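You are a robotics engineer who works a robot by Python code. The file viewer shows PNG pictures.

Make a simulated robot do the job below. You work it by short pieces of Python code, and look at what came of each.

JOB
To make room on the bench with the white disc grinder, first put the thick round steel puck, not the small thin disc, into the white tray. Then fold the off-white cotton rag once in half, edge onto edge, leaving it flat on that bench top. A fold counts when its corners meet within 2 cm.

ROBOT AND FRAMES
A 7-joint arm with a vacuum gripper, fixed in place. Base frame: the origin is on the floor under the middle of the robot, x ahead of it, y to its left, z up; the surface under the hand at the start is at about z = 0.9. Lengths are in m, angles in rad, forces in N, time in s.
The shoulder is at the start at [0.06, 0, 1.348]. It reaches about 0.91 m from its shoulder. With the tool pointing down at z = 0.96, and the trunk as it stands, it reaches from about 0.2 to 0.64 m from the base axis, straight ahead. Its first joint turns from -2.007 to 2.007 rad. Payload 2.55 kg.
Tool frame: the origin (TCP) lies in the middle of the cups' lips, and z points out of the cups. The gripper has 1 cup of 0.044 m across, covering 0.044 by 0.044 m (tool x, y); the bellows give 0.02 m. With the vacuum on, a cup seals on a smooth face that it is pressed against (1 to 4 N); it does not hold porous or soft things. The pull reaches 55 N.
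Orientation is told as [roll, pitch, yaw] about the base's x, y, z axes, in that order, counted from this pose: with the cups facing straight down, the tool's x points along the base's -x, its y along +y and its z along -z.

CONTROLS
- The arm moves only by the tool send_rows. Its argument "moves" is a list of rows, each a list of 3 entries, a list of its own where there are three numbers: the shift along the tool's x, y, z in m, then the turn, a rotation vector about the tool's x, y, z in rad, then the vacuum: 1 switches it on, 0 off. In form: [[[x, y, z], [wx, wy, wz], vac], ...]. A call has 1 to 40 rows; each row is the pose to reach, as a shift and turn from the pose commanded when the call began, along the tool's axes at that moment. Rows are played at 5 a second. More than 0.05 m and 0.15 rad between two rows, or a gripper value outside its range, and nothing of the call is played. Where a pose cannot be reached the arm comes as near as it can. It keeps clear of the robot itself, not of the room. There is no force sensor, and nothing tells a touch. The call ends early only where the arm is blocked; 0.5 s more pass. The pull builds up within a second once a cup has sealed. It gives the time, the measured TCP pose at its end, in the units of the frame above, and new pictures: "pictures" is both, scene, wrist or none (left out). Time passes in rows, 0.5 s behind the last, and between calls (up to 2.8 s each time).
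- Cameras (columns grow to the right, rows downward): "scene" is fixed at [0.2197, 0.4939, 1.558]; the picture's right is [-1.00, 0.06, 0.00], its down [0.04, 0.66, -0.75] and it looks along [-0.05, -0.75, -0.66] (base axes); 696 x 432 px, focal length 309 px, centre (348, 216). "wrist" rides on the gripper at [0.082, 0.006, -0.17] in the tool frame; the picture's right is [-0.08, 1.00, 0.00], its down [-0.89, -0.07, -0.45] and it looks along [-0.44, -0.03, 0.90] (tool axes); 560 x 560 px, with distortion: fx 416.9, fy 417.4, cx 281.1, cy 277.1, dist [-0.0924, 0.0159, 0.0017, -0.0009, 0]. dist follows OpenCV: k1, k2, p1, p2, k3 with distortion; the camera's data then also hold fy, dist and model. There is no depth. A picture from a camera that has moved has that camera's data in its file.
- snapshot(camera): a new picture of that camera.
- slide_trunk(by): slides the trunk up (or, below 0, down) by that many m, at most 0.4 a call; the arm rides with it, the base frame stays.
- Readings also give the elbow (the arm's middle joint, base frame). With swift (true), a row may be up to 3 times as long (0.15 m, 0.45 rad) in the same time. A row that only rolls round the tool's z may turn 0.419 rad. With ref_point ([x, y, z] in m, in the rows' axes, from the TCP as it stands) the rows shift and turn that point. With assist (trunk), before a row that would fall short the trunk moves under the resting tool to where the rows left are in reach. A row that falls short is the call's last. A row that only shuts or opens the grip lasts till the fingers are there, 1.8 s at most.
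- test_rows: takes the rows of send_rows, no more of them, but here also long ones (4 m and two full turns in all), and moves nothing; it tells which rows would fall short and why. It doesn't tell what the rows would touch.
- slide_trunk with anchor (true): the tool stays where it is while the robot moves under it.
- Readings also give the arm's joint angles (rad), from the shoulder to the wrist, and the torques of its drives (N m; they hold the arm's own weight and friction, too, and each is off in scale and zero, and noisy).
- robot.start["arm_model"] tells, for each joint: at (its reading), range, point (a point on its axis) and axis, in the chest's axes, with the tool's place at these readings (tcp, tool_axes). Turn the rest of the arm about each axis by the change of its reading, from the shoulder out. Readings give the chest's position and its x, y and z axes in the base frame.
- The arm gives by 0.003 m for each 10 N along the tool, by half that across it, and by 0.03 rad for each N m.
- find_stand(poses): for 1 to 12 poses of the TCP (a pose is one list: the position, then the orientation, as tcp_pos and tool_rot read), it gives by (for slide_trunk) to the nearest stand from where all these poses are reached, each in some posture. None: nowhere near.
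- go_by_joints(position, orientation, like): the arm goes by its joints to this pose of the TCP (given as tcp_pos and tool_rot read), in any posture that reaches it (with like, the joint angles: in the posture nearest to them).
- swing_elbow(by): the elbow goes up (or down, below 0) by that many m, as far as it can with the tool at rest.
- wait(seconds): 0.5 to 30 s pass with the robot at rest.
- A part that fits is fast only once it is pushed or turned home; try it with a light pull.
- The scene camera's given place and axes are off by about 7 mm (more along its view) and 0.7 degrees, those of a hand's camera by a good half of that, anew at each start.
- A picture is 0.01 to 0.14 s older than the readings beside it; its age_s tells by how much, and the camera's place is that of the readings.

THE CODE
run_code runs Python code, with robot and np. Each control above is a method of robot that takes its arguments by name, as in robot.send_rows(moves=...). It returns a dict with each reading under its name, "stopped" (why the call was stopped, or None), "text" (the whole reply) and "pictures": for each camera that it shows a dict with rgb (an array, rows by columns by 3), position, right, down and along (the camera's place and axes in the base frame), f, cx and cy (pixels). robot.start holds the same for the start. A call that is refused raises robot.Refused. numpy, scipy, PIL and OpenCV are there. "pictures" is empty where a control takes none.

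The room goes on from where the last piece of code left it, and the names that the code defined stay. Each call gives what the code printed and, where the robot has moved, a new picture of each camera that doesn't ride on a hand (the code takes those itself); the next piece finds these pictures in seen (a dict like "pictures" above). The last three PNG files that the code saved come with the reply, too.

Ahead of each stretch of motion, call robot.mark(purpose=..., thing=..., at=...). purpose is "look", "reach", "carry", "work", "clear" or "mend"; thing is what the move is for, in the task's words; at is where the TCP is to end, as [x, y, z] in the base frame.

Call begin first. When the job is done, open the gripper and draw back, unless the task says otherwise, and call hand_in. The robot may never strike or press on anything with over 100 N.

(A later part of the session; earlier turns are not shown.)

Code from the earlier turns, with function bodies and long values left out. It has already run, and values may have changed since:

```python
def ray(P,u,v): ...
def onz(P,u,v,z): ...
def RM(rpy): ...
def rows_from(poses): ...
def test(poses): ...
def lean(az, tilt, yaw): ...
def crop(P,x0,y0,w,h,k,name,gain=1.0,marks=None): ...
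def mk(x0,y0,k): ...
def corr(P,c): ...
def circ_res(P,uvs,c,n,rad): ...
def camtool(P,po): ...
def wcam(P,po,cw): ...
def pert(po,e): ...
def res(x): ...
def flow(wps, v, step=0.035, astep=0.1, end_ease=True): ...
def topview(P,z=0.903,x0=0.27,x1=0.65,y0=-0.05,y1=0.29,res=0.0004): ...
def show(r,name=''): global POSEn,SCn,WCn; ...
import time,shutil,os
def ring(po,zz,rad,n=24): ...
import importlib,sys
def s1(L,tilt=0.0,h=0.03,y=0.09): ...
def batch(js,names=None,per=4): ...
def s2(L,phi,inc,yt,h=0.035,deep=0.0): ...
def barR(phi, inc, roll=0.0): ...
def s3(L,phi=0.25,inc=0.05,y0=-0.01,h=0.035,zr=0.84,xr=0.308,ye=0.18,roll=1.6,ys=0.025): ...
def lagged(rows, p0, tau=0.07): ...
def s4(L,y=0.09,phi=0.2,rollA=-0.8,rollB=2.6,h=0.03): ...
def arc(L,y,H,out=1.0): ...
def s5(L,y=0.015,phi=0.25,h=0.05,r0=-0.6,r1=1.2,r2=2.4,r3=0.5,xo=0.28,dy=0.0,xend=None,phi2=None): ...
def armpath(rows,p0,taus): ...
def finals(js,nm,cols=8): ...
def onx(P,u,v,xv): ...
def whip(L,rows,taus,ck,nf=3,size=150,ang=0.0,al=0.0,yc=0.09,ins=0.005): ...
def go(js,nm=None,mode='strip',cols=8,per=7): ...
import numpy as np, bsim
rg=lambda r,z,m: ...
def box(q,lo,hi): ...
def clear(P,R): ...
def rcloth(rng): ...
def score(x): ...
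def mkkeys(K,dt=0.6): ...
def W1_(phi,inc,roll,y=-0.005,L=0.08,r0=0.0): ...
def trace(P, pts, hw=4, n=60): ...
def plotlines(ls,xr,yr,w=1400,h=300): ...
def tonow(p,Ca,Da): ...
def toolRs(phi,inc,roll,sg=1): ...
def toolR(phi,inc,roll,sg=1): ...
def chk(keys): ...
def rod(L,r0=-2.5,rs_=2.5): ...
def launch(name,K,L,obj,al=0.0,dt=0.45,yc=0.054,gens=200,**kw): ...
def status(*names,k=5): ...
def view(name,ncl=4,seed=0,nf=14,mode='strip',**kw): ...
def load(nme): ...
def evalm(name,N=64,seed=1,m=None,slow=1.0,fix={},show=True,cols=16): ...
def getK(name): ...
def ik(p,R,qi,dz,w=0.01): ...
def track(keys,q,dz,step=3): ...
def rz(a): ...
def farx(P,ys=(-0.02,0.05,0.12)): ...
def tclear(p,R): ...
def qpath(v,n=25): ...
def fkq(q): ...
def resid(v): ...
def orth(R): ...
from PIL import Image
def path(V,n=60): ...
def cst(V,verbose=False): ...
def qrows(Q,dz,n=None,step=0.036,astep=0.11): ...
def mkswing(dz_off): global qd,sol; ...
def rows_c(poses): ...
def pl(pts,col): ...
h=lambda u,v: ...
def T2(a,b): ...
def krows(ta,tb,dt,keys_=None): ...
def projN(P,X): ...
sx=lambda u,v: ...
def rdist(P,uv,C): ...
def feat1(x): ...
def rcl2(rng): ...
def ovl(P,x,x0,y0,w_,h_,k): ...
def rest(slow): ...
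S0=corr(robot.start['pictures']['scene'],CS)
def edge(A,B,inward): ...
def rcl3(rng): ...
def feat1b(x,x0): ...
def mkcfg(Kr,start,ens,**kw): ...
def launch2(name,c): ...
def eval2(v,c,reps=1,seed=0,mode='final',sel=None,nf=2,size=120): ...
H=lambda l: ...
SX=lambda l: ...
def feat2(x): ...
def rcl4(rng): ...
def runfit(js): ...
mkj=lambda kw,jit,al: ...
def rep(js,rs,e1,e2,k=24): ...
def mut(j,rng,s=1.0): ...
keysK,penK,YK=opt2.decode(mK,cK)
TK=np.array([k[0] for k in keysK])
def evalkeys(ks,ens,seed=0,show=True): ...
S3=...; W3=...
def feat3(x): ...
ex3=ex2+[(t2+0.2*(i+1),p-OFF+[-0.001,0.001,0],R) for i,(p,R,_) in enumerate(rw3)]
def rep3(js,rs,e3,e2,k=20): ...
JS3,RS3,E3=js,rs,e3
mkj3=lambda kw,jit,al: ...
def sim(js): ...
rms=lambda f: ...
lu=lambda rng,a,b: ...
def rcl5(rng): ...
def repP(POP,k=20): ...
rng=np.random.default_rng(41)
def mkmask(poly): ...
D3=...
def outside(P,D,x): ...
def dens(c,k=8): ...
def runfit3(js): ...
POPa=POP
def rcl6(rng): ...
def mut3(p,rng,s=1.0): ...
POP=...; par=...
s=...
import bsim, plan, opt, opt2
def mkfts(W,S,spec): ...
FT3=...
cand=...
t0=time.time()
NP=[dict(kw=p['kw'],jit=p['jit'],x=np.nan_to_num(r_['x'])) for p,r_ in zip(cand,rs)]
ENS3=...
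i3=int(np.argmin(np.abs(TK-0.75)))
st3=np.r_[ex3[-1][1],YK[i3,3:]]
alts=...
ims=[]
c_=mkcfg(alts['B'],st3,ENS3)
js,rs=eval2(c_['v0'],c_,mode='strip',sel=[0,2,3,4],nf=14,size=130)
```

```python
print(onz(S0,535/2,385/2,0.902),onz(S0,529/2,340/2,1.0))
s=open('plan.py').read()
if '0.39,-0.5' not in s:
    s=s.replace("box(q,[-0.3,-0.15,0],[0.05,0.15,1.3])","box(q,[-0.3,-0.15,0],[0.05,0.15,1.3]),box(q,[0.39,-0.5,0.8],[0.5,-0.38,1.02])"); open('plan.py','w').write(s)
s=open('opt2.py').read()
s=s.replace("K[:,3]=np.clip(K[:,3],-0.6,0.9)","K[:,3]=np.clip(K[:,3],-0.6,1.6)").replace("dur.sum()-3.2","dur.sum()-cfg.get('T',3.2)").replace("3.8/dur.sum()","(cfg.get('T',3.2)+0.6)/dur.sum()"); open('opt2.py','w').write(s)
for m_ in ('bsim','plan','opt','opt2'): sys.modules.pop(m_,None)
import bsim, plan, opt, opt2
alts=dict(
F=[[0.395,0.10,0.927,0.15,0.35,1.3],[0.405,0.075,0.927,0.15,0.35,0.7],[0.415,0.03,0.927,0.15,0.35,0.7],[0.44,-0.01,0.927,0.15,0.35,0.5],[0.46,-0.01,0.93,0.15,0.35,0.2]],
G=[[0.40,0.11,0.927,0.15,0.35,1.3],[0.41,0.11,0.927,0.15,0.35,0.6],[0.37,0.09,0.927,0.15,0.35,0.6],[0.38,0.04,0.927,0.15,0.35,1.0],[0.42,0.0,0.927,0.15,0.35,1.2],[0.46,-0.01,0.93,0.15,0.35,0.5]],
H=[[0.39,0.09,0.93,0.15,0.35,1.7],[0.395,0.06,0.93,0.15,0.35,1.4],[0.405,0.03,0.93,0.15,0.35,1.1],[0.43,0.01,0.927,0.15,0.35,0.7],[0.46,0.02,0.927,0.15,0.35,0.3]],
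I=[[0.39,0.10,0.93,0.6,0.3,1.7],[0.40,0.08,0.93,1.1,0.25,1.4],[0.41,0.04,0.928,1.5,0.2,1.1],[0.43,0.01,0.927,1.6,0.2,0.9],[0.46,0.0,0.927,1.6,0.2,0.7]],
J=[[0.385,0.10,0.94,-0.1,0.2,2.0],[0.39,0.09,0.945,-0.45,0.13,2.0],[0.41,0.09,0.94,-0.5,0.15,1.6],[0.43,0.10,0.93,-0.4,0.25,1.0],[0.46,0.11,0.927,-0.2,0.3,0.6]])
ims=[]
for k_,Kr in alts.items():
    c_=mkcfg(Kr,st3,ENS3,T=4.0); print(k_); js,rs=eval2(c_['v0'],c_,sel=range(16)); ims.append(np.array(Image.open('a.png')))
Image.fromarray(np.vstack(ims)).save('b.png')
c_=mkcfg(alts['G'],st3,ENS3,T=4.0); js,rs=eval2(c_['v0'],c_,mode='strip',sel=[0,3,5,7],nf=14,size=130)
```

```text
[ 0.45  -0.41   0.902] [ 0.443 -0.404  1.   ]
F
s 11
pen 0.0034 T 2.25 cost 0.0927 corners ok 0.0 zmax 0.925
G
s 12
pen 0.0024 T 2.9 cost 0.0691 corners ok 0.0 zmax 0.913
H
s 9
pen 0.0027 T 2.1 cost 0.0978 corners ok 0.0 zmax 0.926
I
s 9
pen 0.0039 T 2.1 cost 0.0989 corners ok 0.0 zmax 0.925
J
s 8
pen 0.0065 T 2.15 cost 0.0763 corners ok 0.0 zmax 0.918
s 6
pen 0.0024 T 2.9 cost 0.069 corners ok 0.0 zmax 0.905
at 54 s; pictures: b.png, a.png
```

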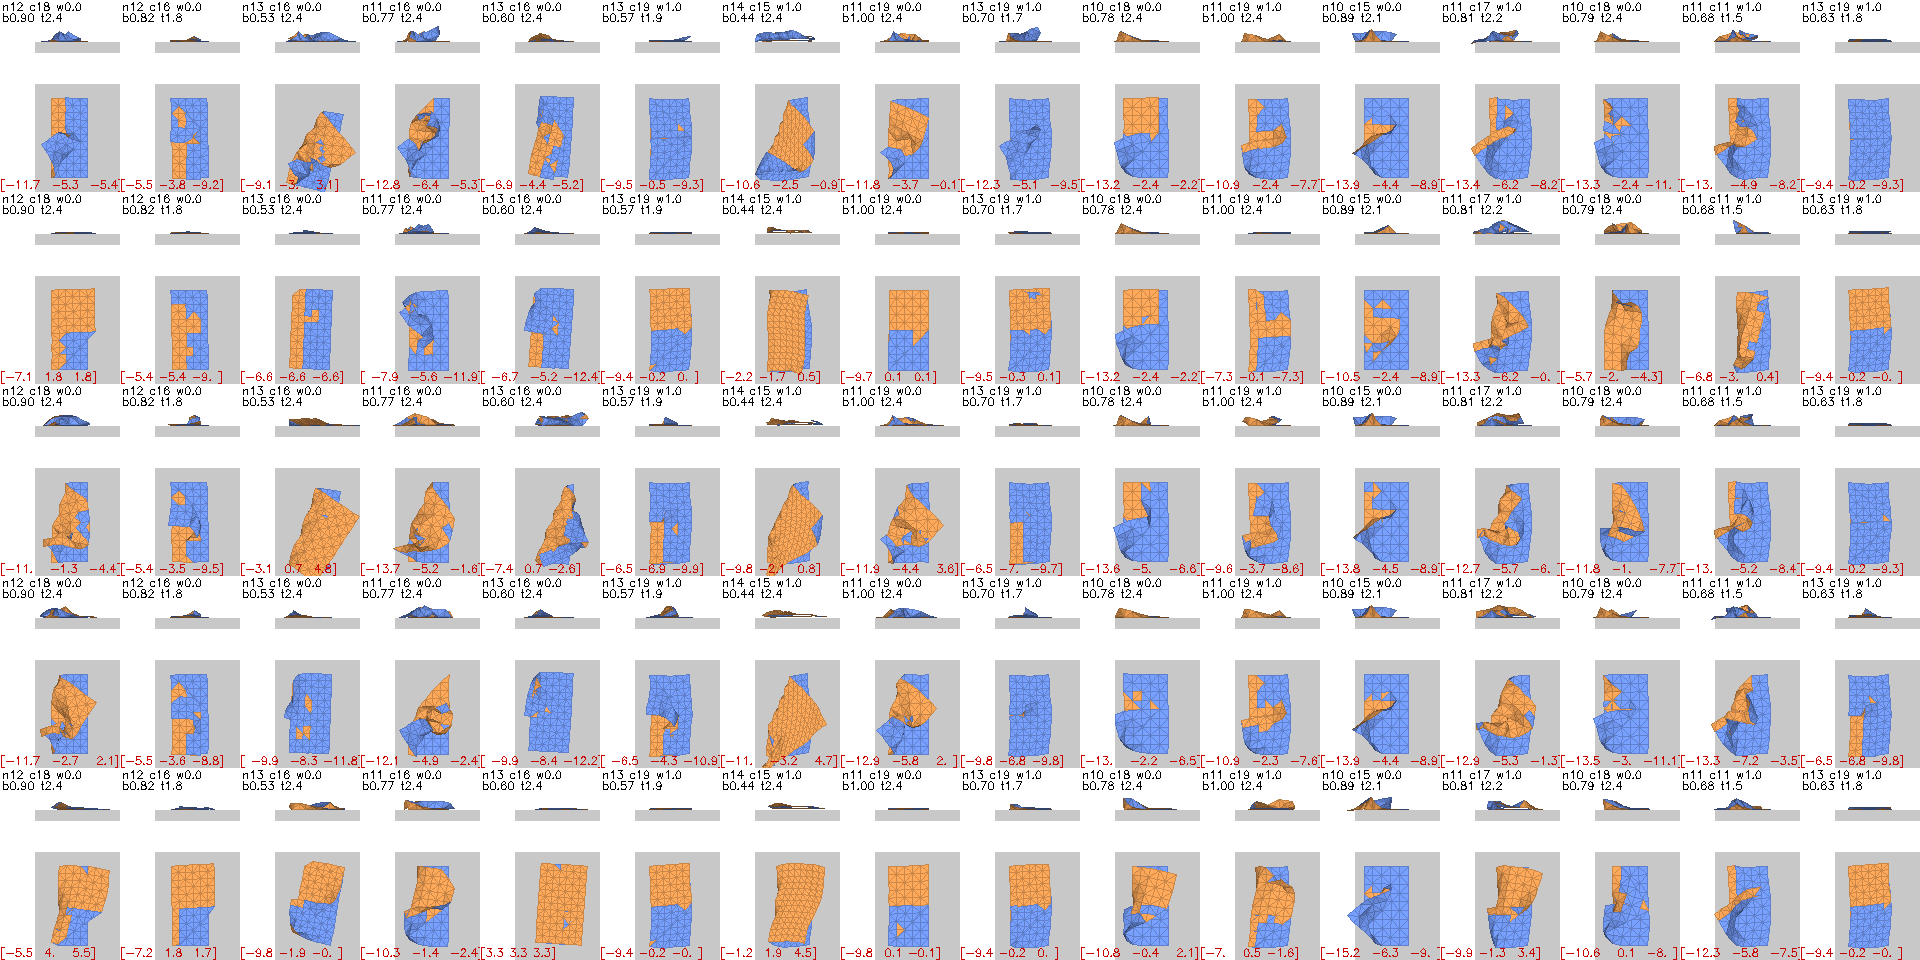

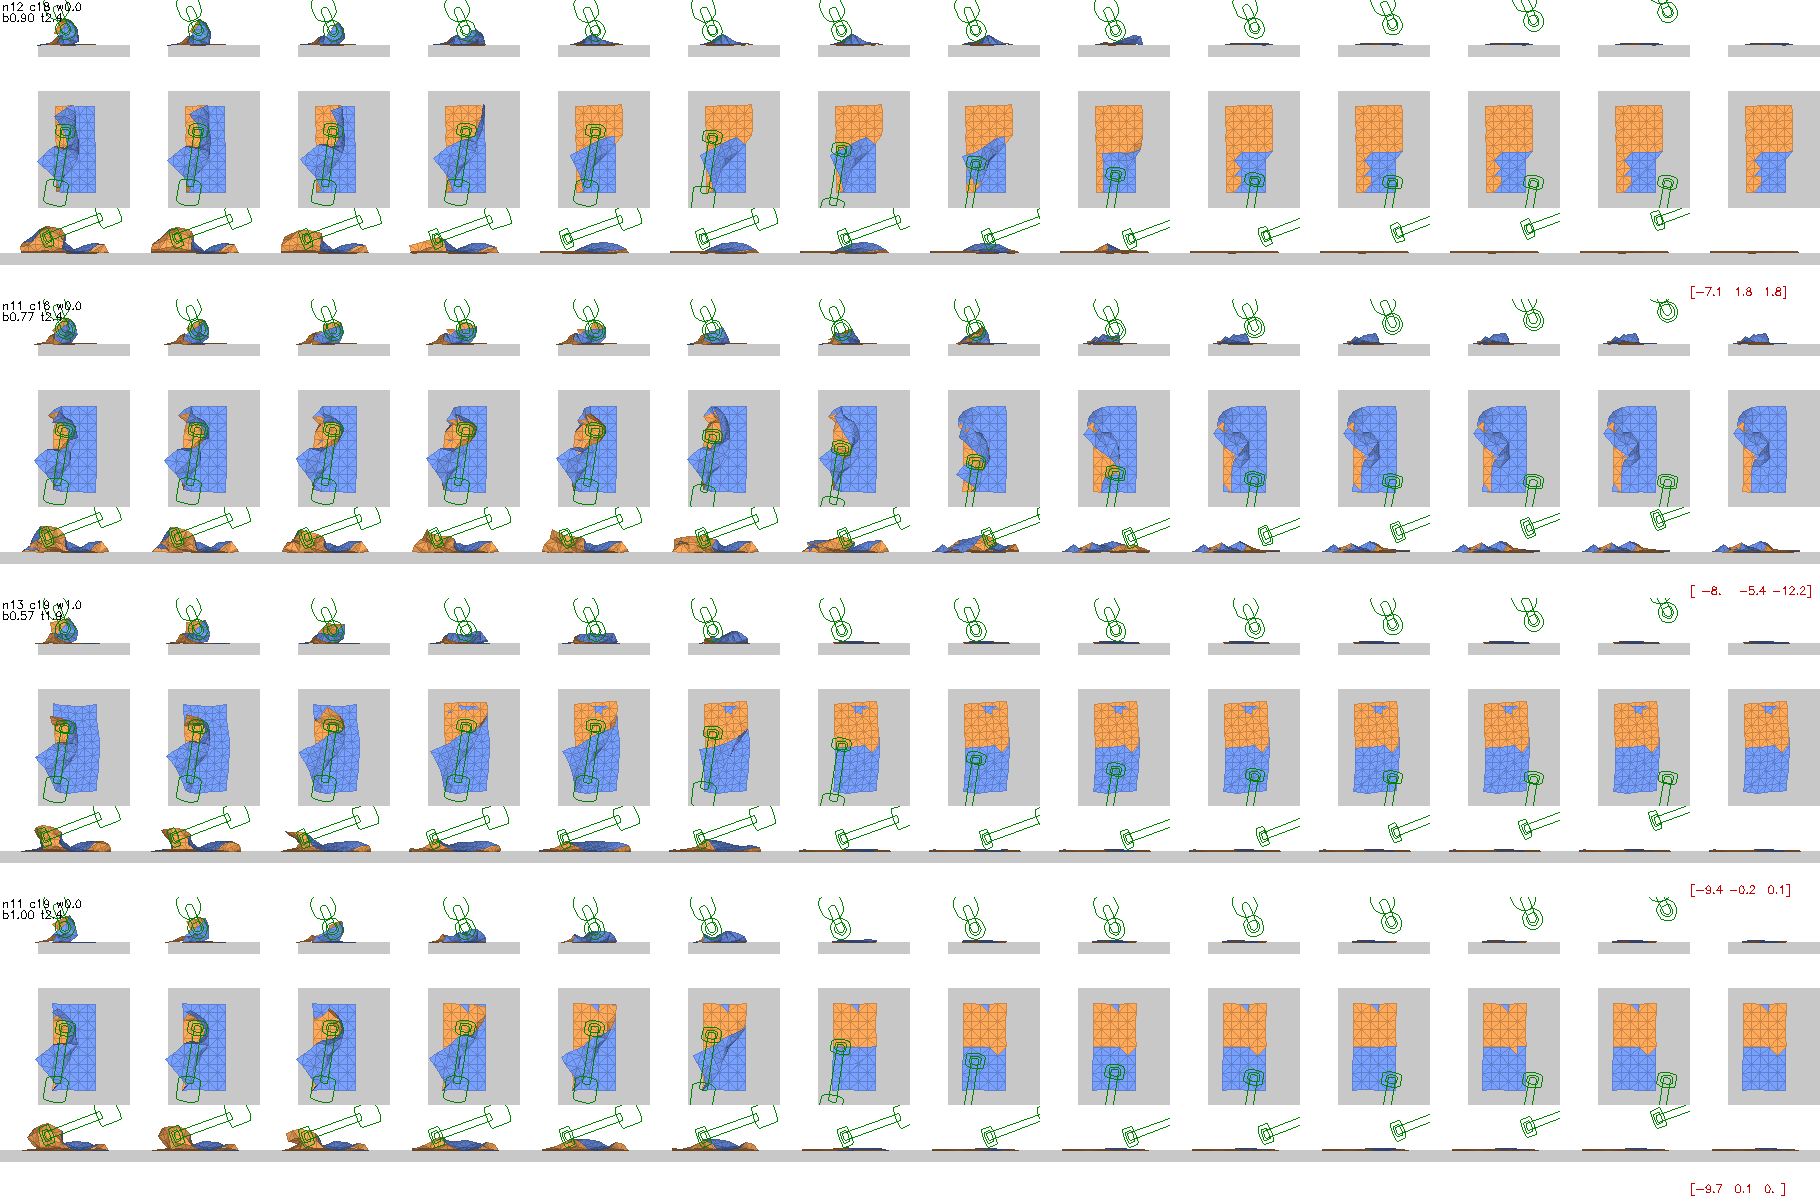

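```python
allc=NP+POP+POPa+[dict(kw=j['kw'],x=r_['sn'][-2][0],jit=j['jit']) for j,r_ in zip(JS3,RS3)]
def fy(x):
    n=len(x); f=feat3(x); mid=x[n//2,-1] if n%2 else (x[n//2,-1]+x[n//2-1,-1])/2
    return np.r_[f[[1,3,7,8,11,12,13,14,17,18,19,23]]*1.3,np.linalg.norm(mid-[0.351,0.159,0.903])],np.r_[f[[0,2,4,5,6,9,10,15,16,21,22]],outside(S3,D3,x)]
sc_=[]
for p in allc:
    a_,b_=fy(np.nan_to_num(p['x'])); sc_.append((rms(a_),rms(b_)))
sc_=np.array(sc_); tot=np.sqrt(sc_[:,0]**2+0.25*sc_[:,1]**2); sel=[]; cnt={}
for i in np.argsort(tot):
    k=allc[i]['kw']; key=(k['n'],k['flip'],k['shear']*k.get('ks',1)<0.06)
    if cnt.get(key,0)<(5 if k['n']%2 else 2) and len(sel)<32 and k['n']<=15: cnt[key]=cnt.get(key,0)+1; sel.append(i)
print(cnt); print((sc_[sel]*1e3).round(1).T)
ENS3=[dict(kw=allc[i]['kw'],x=allc[i]['x'],jit=allc[i]['jit'][:3]) for i in sel]
s=open('opt2.py').read()
if 'def cost1' not in s:
    s=s.replace("def mkjob(","""def cost1(r):
    x=r['x']; n=len(x)
    if not np.isfinite(x).all() or x[...,2].mean()<0.82: return 0.2
    e=np.linalg.norm(x-x[::-1],axis=-1)[:n//2]; u=np.linspace(0,1,n); I,J=np.meshgrid(u[:n//2],u,indexing='ij'); ok=J>=0.6-I*1.2
    return e[ok].mean()+0.3*e[0,-1]+0.15*e.mean()+0.1*max(0,x[...,2].max()-0.925)
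def mkjob(""").replace("np.array([cost(r) for r in bsim.runjobs(js)])","np.array([(cost1 if js[0].get('c1') else cost)(r) for r in bsim.runjobs(js)])").replace("nf=2,sig=14,pen=pen)","nf=2,sig=14,pen=pen,c1=e.get('c1'))")
    open('opt2.py','w').write(s)
for m_ in ('bsim','plan','opt','opt2'): sys.modules.pop(m_,None)
import bsim, plan, opt, opt2
for e in ENS3: e['c1']=True
cL=mkcfg([[0.396,0.108,0.930,0.16,0.38,1.6],[0.418,0.12,0.926,0.2,0.38,0.85],[0.45,0.13,0.926,0.2,0.35,0.7]],st3,ENS3,sig=1.0,decay=0.985)
js,rs=eval2(cL['v0'],cL); print(np.array([opt2.cost1(r_) for r_ in rs])); launch2('L1',cL)
```

```text
{(11, 2, True): 5, (14, 0, True): 2, (13, 0, True): 5, (14, 0, False): 1, (10, 2, True): 2, (11, 2, False): 5, (10, 3, False): 2, (14, 2, False): 2, (13, 0, False): 2, (12, 2, False): 2, (12, 3, False): 1, (13, 2, False): 2, (10, 2, False): 1}
[[ 5.8  5.6  5.4  5.4  5.5  5.5  6.6  6.7  5.8  6.1  5.6  5.7  6.4  5.7  7.   6.   6.3  6.7  6.7  7.7  6.8  7.9  7.3  7.6  7.3  7.6  7.3  7.2  8.3  7.6  8.2
   8.9]
 [10.7 11.8 12.5 12.9 13.  13.  10.9 11.  12.9 12.8 13.8 14.1 13.  14.3 11.9 14.2 13.7 13.  13.1 10.7 13.5 11.5 13.6 13.1 14.1 13.8 14.8 15.  12.8 14.5 13.2
  11.6]]
s 12
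pen 0.0009 T 1.55 cost 0.0719 corners ok 0.03125 zmax 0.92
[0.035 0.034 0.029 0.031 0.04  0.035 0.031 0.023 0.022 0.023 0.031 0.033 0.034 0.032 0.018 0.022 0.014 0.021 0.012 0.012 0.031 0.035 0.02  0.042 0.016 0.039
 0.014 0.025 0.026 0.029 0.019 0.074]
at 54 s; pictures: a.png
```

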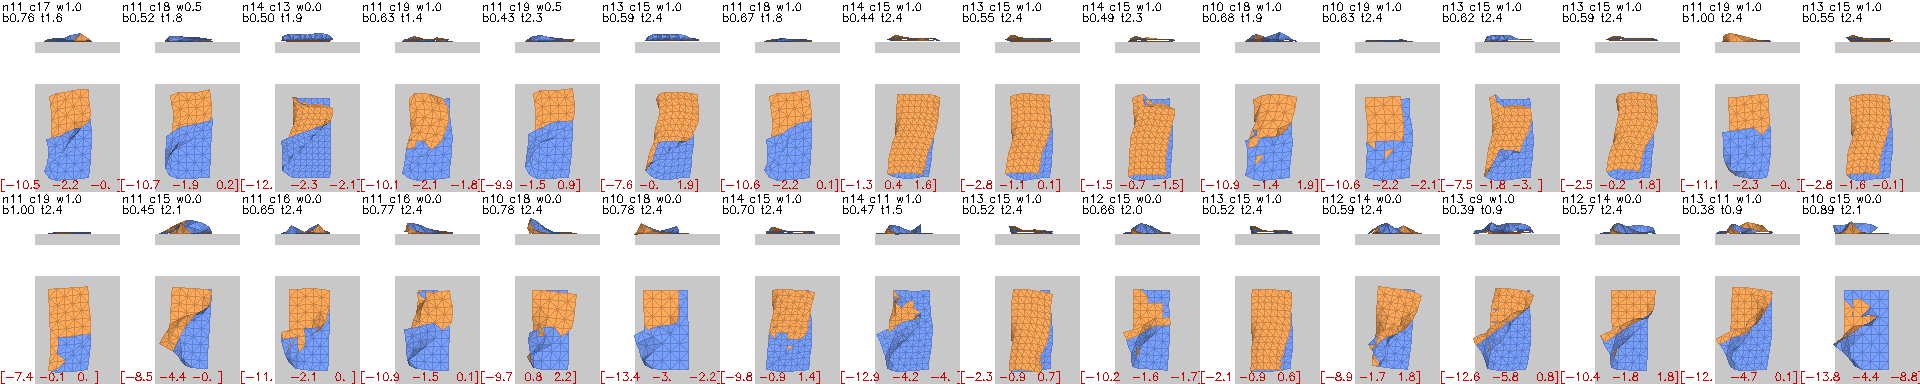

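```python
FIN=[dict(kw=j['kw'],x=r_['x']) for j,r_ in zip(js,rs)]
Rv=lambda yaw:RM([0,0,yaw])
def s8job(e,c=(0.385,0.125),yaw=-2.45,xe=0.345,back=0.13,yb=0.0,z=0.909,T1=2.2,hold=0.5):
    x=e['x'].reshape(-1,3); c=np.array(c); pin=np.nonzero(np.linalg.norm(x[:,:2]-c,axis=1)<0.024)[0]; ks=[]
    for t in np.linspace(0,1,12): a=3*t*t-2*t**3; ks.append((t*T1,np.r_[c[0]+(xe-c[0])*a+0.03*np.sin(np.pi*t),c[1]-0.02*a,z],Rv(yaw*min(1,a*1.15))))
    pe=ks[-1][1]; ks.append((T1+hold,pe,Rv(yaw)))
    for t in np.linspace(0,1,6)[1:]: ks.append((T1+hold+1.3*t,pe+[back*t,0,0],Rv(yaw+yb*t)))
    return dict(x=e['x'],kw=dict(e['kw'],front=True),pin=pin,keys=ks,nf=14,sig=14,o=(0.39,0.1,0.88),size=130,span=0.36)
ii=[0,3,6,14,16,18,19,22,27,28,29,30]
jb=[s8job(FIN[i]) for i in ii]; rb=go(jb,[(f"n{FIN[i]['kw']['n']} f{FIN[i]['kw']['flip']}",) for i in ii],mode='strip',per=4)
print([np.round(np.linalg.norm(r_['x'][0,[0,-1]]-r_['x'][-1,[0,-1]],axis=1)*100,1) for r_ in rb])
```

```text
s 35
[array([13.8,  3.1]), array([13.6,  5.8]), array([14.2,  0.9]), array([14.7,  1.8]), array([10.3,  2.5]), array([13.5,  1.4]), array([15.6,  1.5]), array([13. ,  3.7]), array([8.8, 1.9]), array([7.4, 2.9]), array([16.1,  1.1]), array([6.8, 5.5])]
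at 54 s; pictures: a.png, b.png, c.png
```

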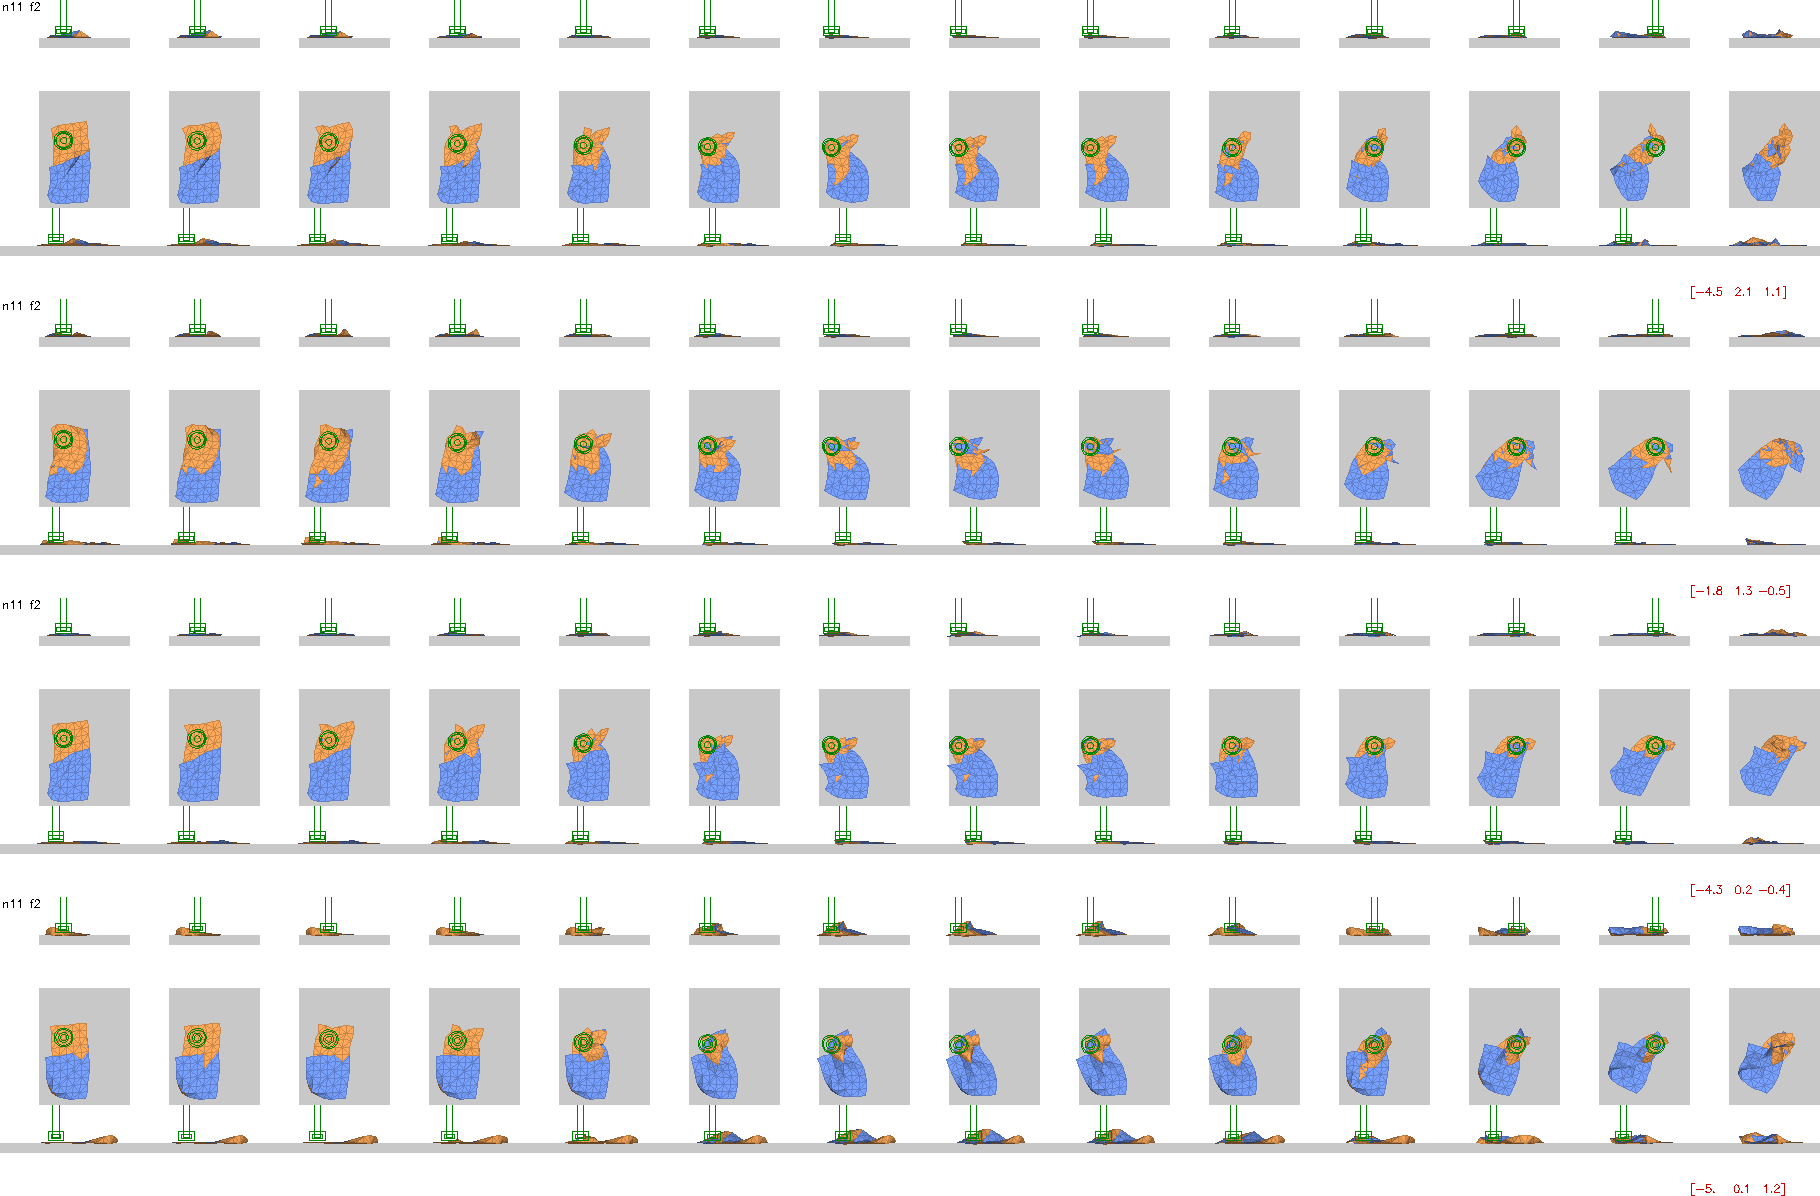

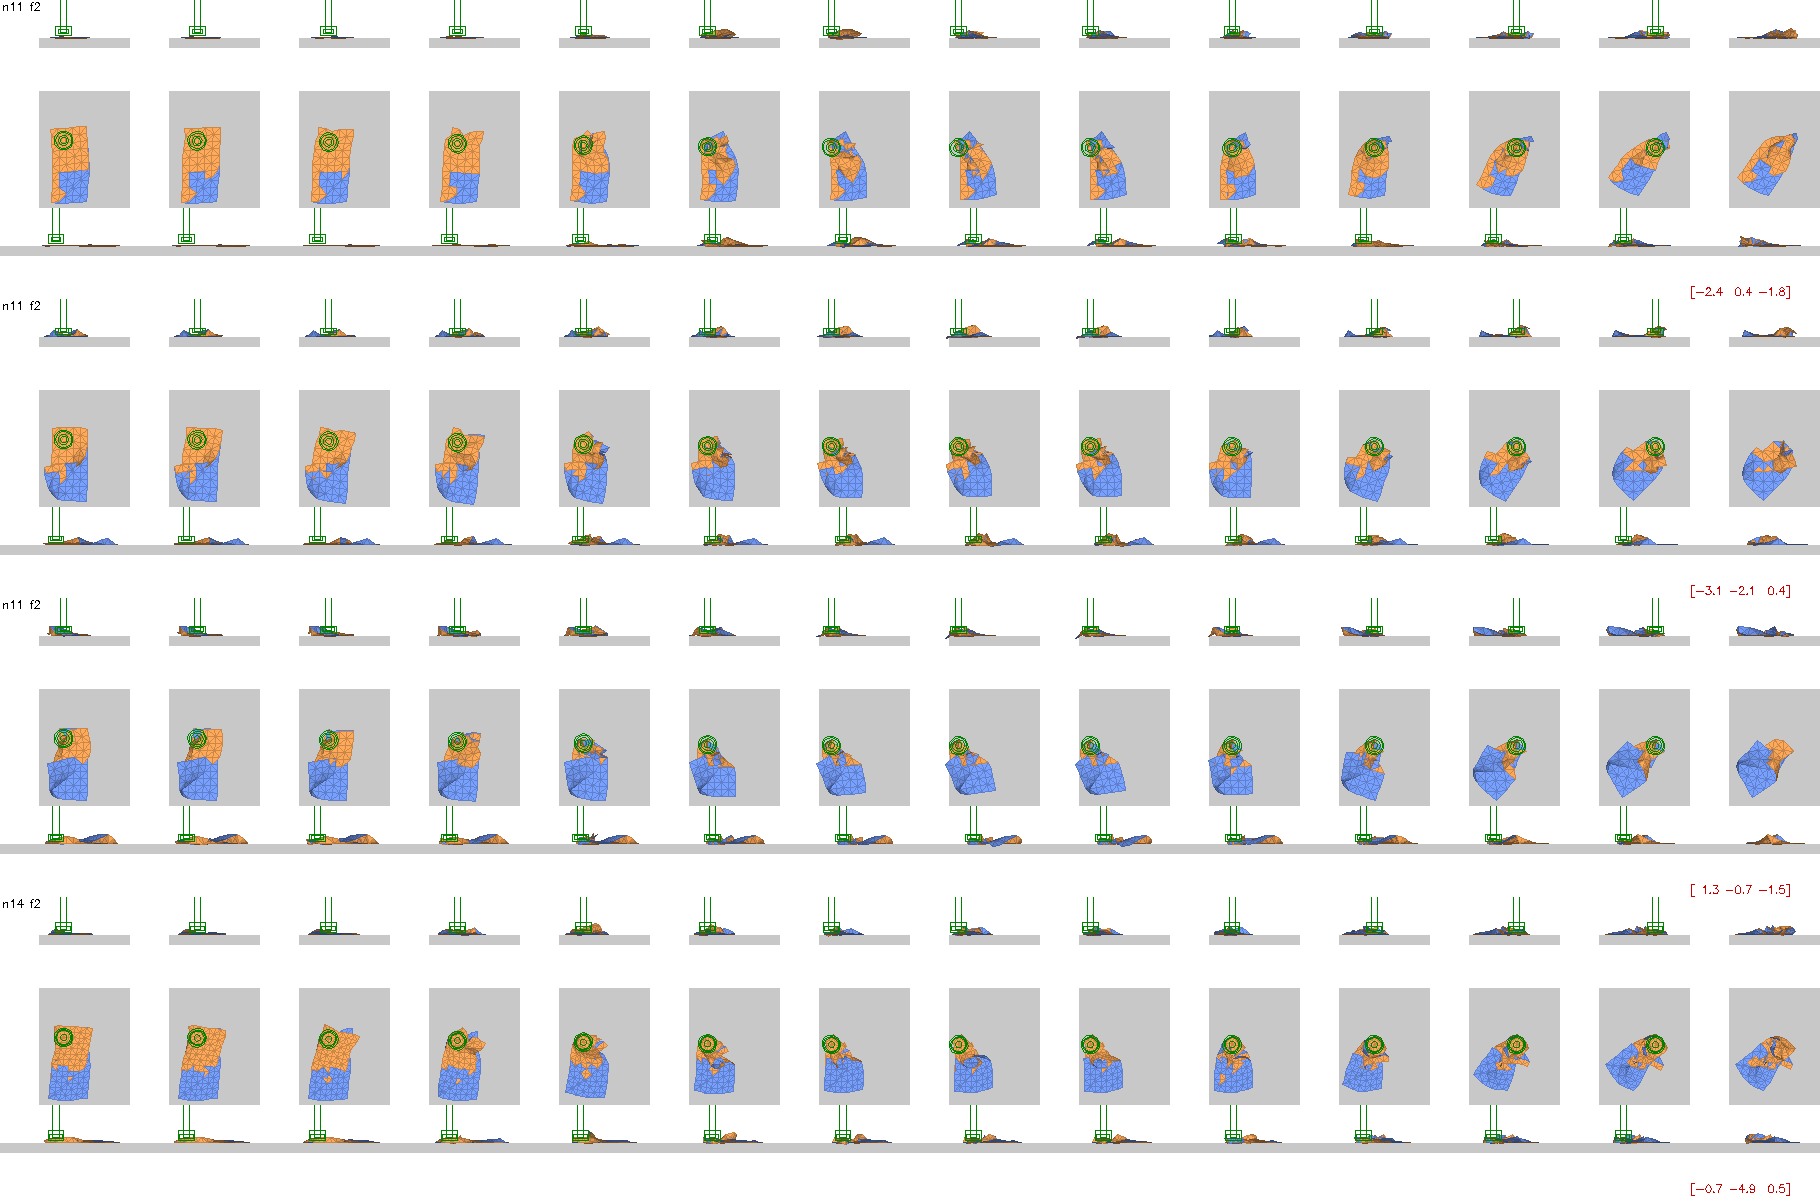

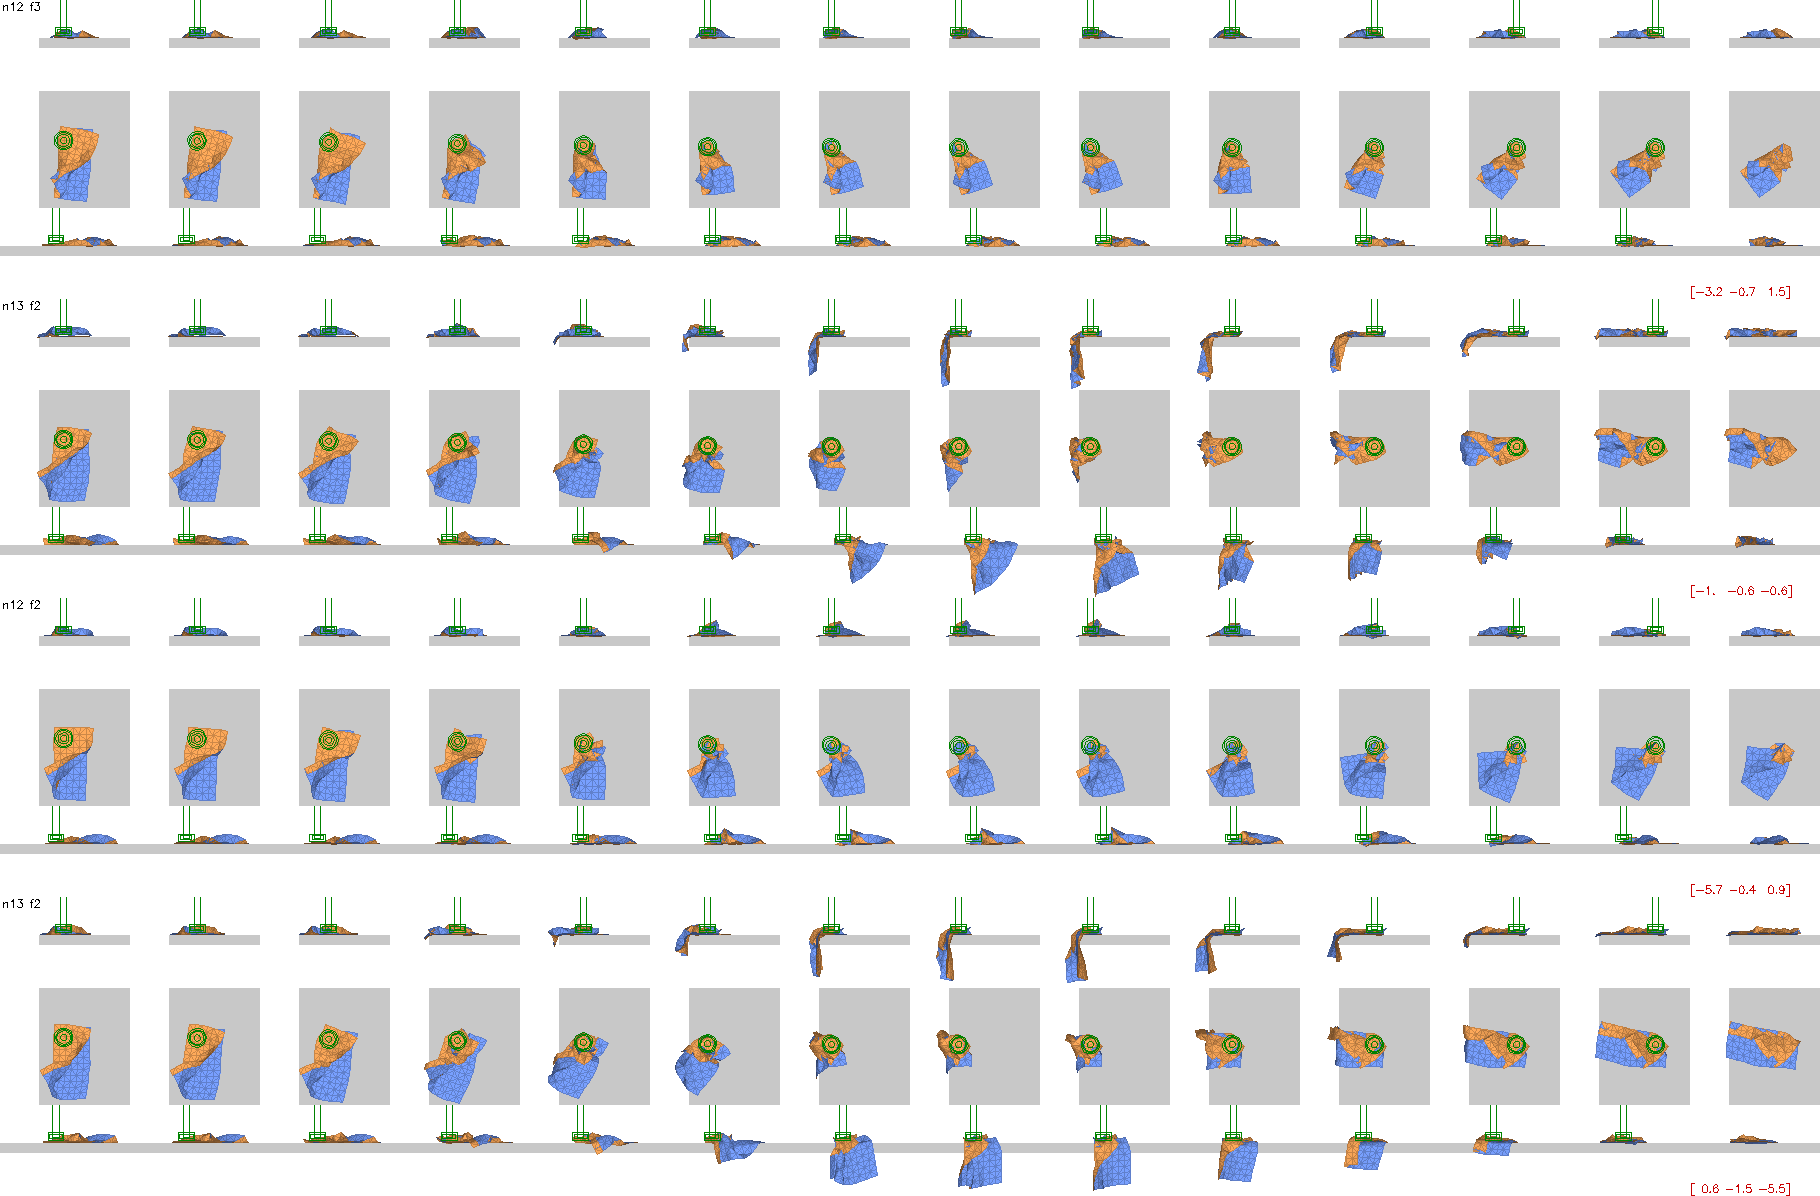

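```python
status('L1')
def dogear(kw,t=0.099,s_=0.099):
    n=kw['n']; X=bsim.mesh(n,kw['flip'],0)[1].copy(); r2=2*kw['rad']; z=np.full(len(X),0.9+kw['rad']); P=X[:,:2].copy()
    nn=np.array([1/s_,1/t]); d=(1-P@nn)/np.linalg.norm(nn); nn/=np.linalg.norm(nn); fl=d>1e-4; top=X[:,0]<0.0989
    P[fl]+=2*d[fl,None]*nn; P[top,0]=0.198-P[top,0]; z[top]+=r2; z[fl]+=r2+0.001
    return np.c_[P[:,0]+0.254,P[:,1]-0.04,z].reshape(n,n,3)
def turn(x,yaw,c,to):
    x=x.copy(); x[...,:2]=(x[...,:2]-c)@np.array([[np.cos(yaw),np.sin(yaw)],[-np.sin(yaw),np.cos(yaw)]])+to; return x
jb=[]; nm=[]
for n_,f_,t_ in [(11,2,0.099),(11,3,0.099),(13,2,0.099),(13,1,0.099),(9,2,0.099),(13,2,0.15),(11,1,0.15),(13,0,0.12)]:
    kw=dict(n=n_,flip=f_,c=0.017,rad=0.0015,mub=0.5,mut=1.5,muc=0.5,ks=4,shear=1,warp=0,damp=5,front=True)
    yaw=-np.pi+np.arctan2(0.099,t_); c=np.array([0.385,0.125]); x=turn(dogear(kw,t_),yaw,c,[0.49,0.1]); pin=np.nonzero(np.linalg.norm(x.reshape(-1,3)[:,:2]-[0.49,0.1],axis=1)<0.024)[0]
    ks=[(t,np.array([px,0.1,0.909]),Rv(0)) for t,px in [(0,0.49),(0.3,0.49),(1.8,0.335),(2.4,0.335),(4.0,0.50)]]
    jb.append(dict(x=x,kw=kw,pin=pin,keys=ks,nf=14,sig=14,o=(0.40,0.1,0.87),size=130,span=0.36)); nm.append((f'n{n_} f{f_} t{t_}',))
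rb=go(jb,nm,mode='strip',per=4)
print([np.round(np.linalg.norm(r_['x'][0,[0,-1]]-r_['x'][-1,[0,-1]],axis=1)*100,1) for r_ in rb])
```

```text
L1 3 None
[[0.033]
 [0.009]
 [0.151]]
s 28
[array([8.2, 0.3]), array([0.3, 0.3]), array([0.3, 0.3]), array([0.3, 0.2]), array([0.3, 0.3]), array([0.3, 0.3]), array([0.3, 0.3]), array([6.6, 6.7])]
at 54 s; pictures: a.png, b.png
```

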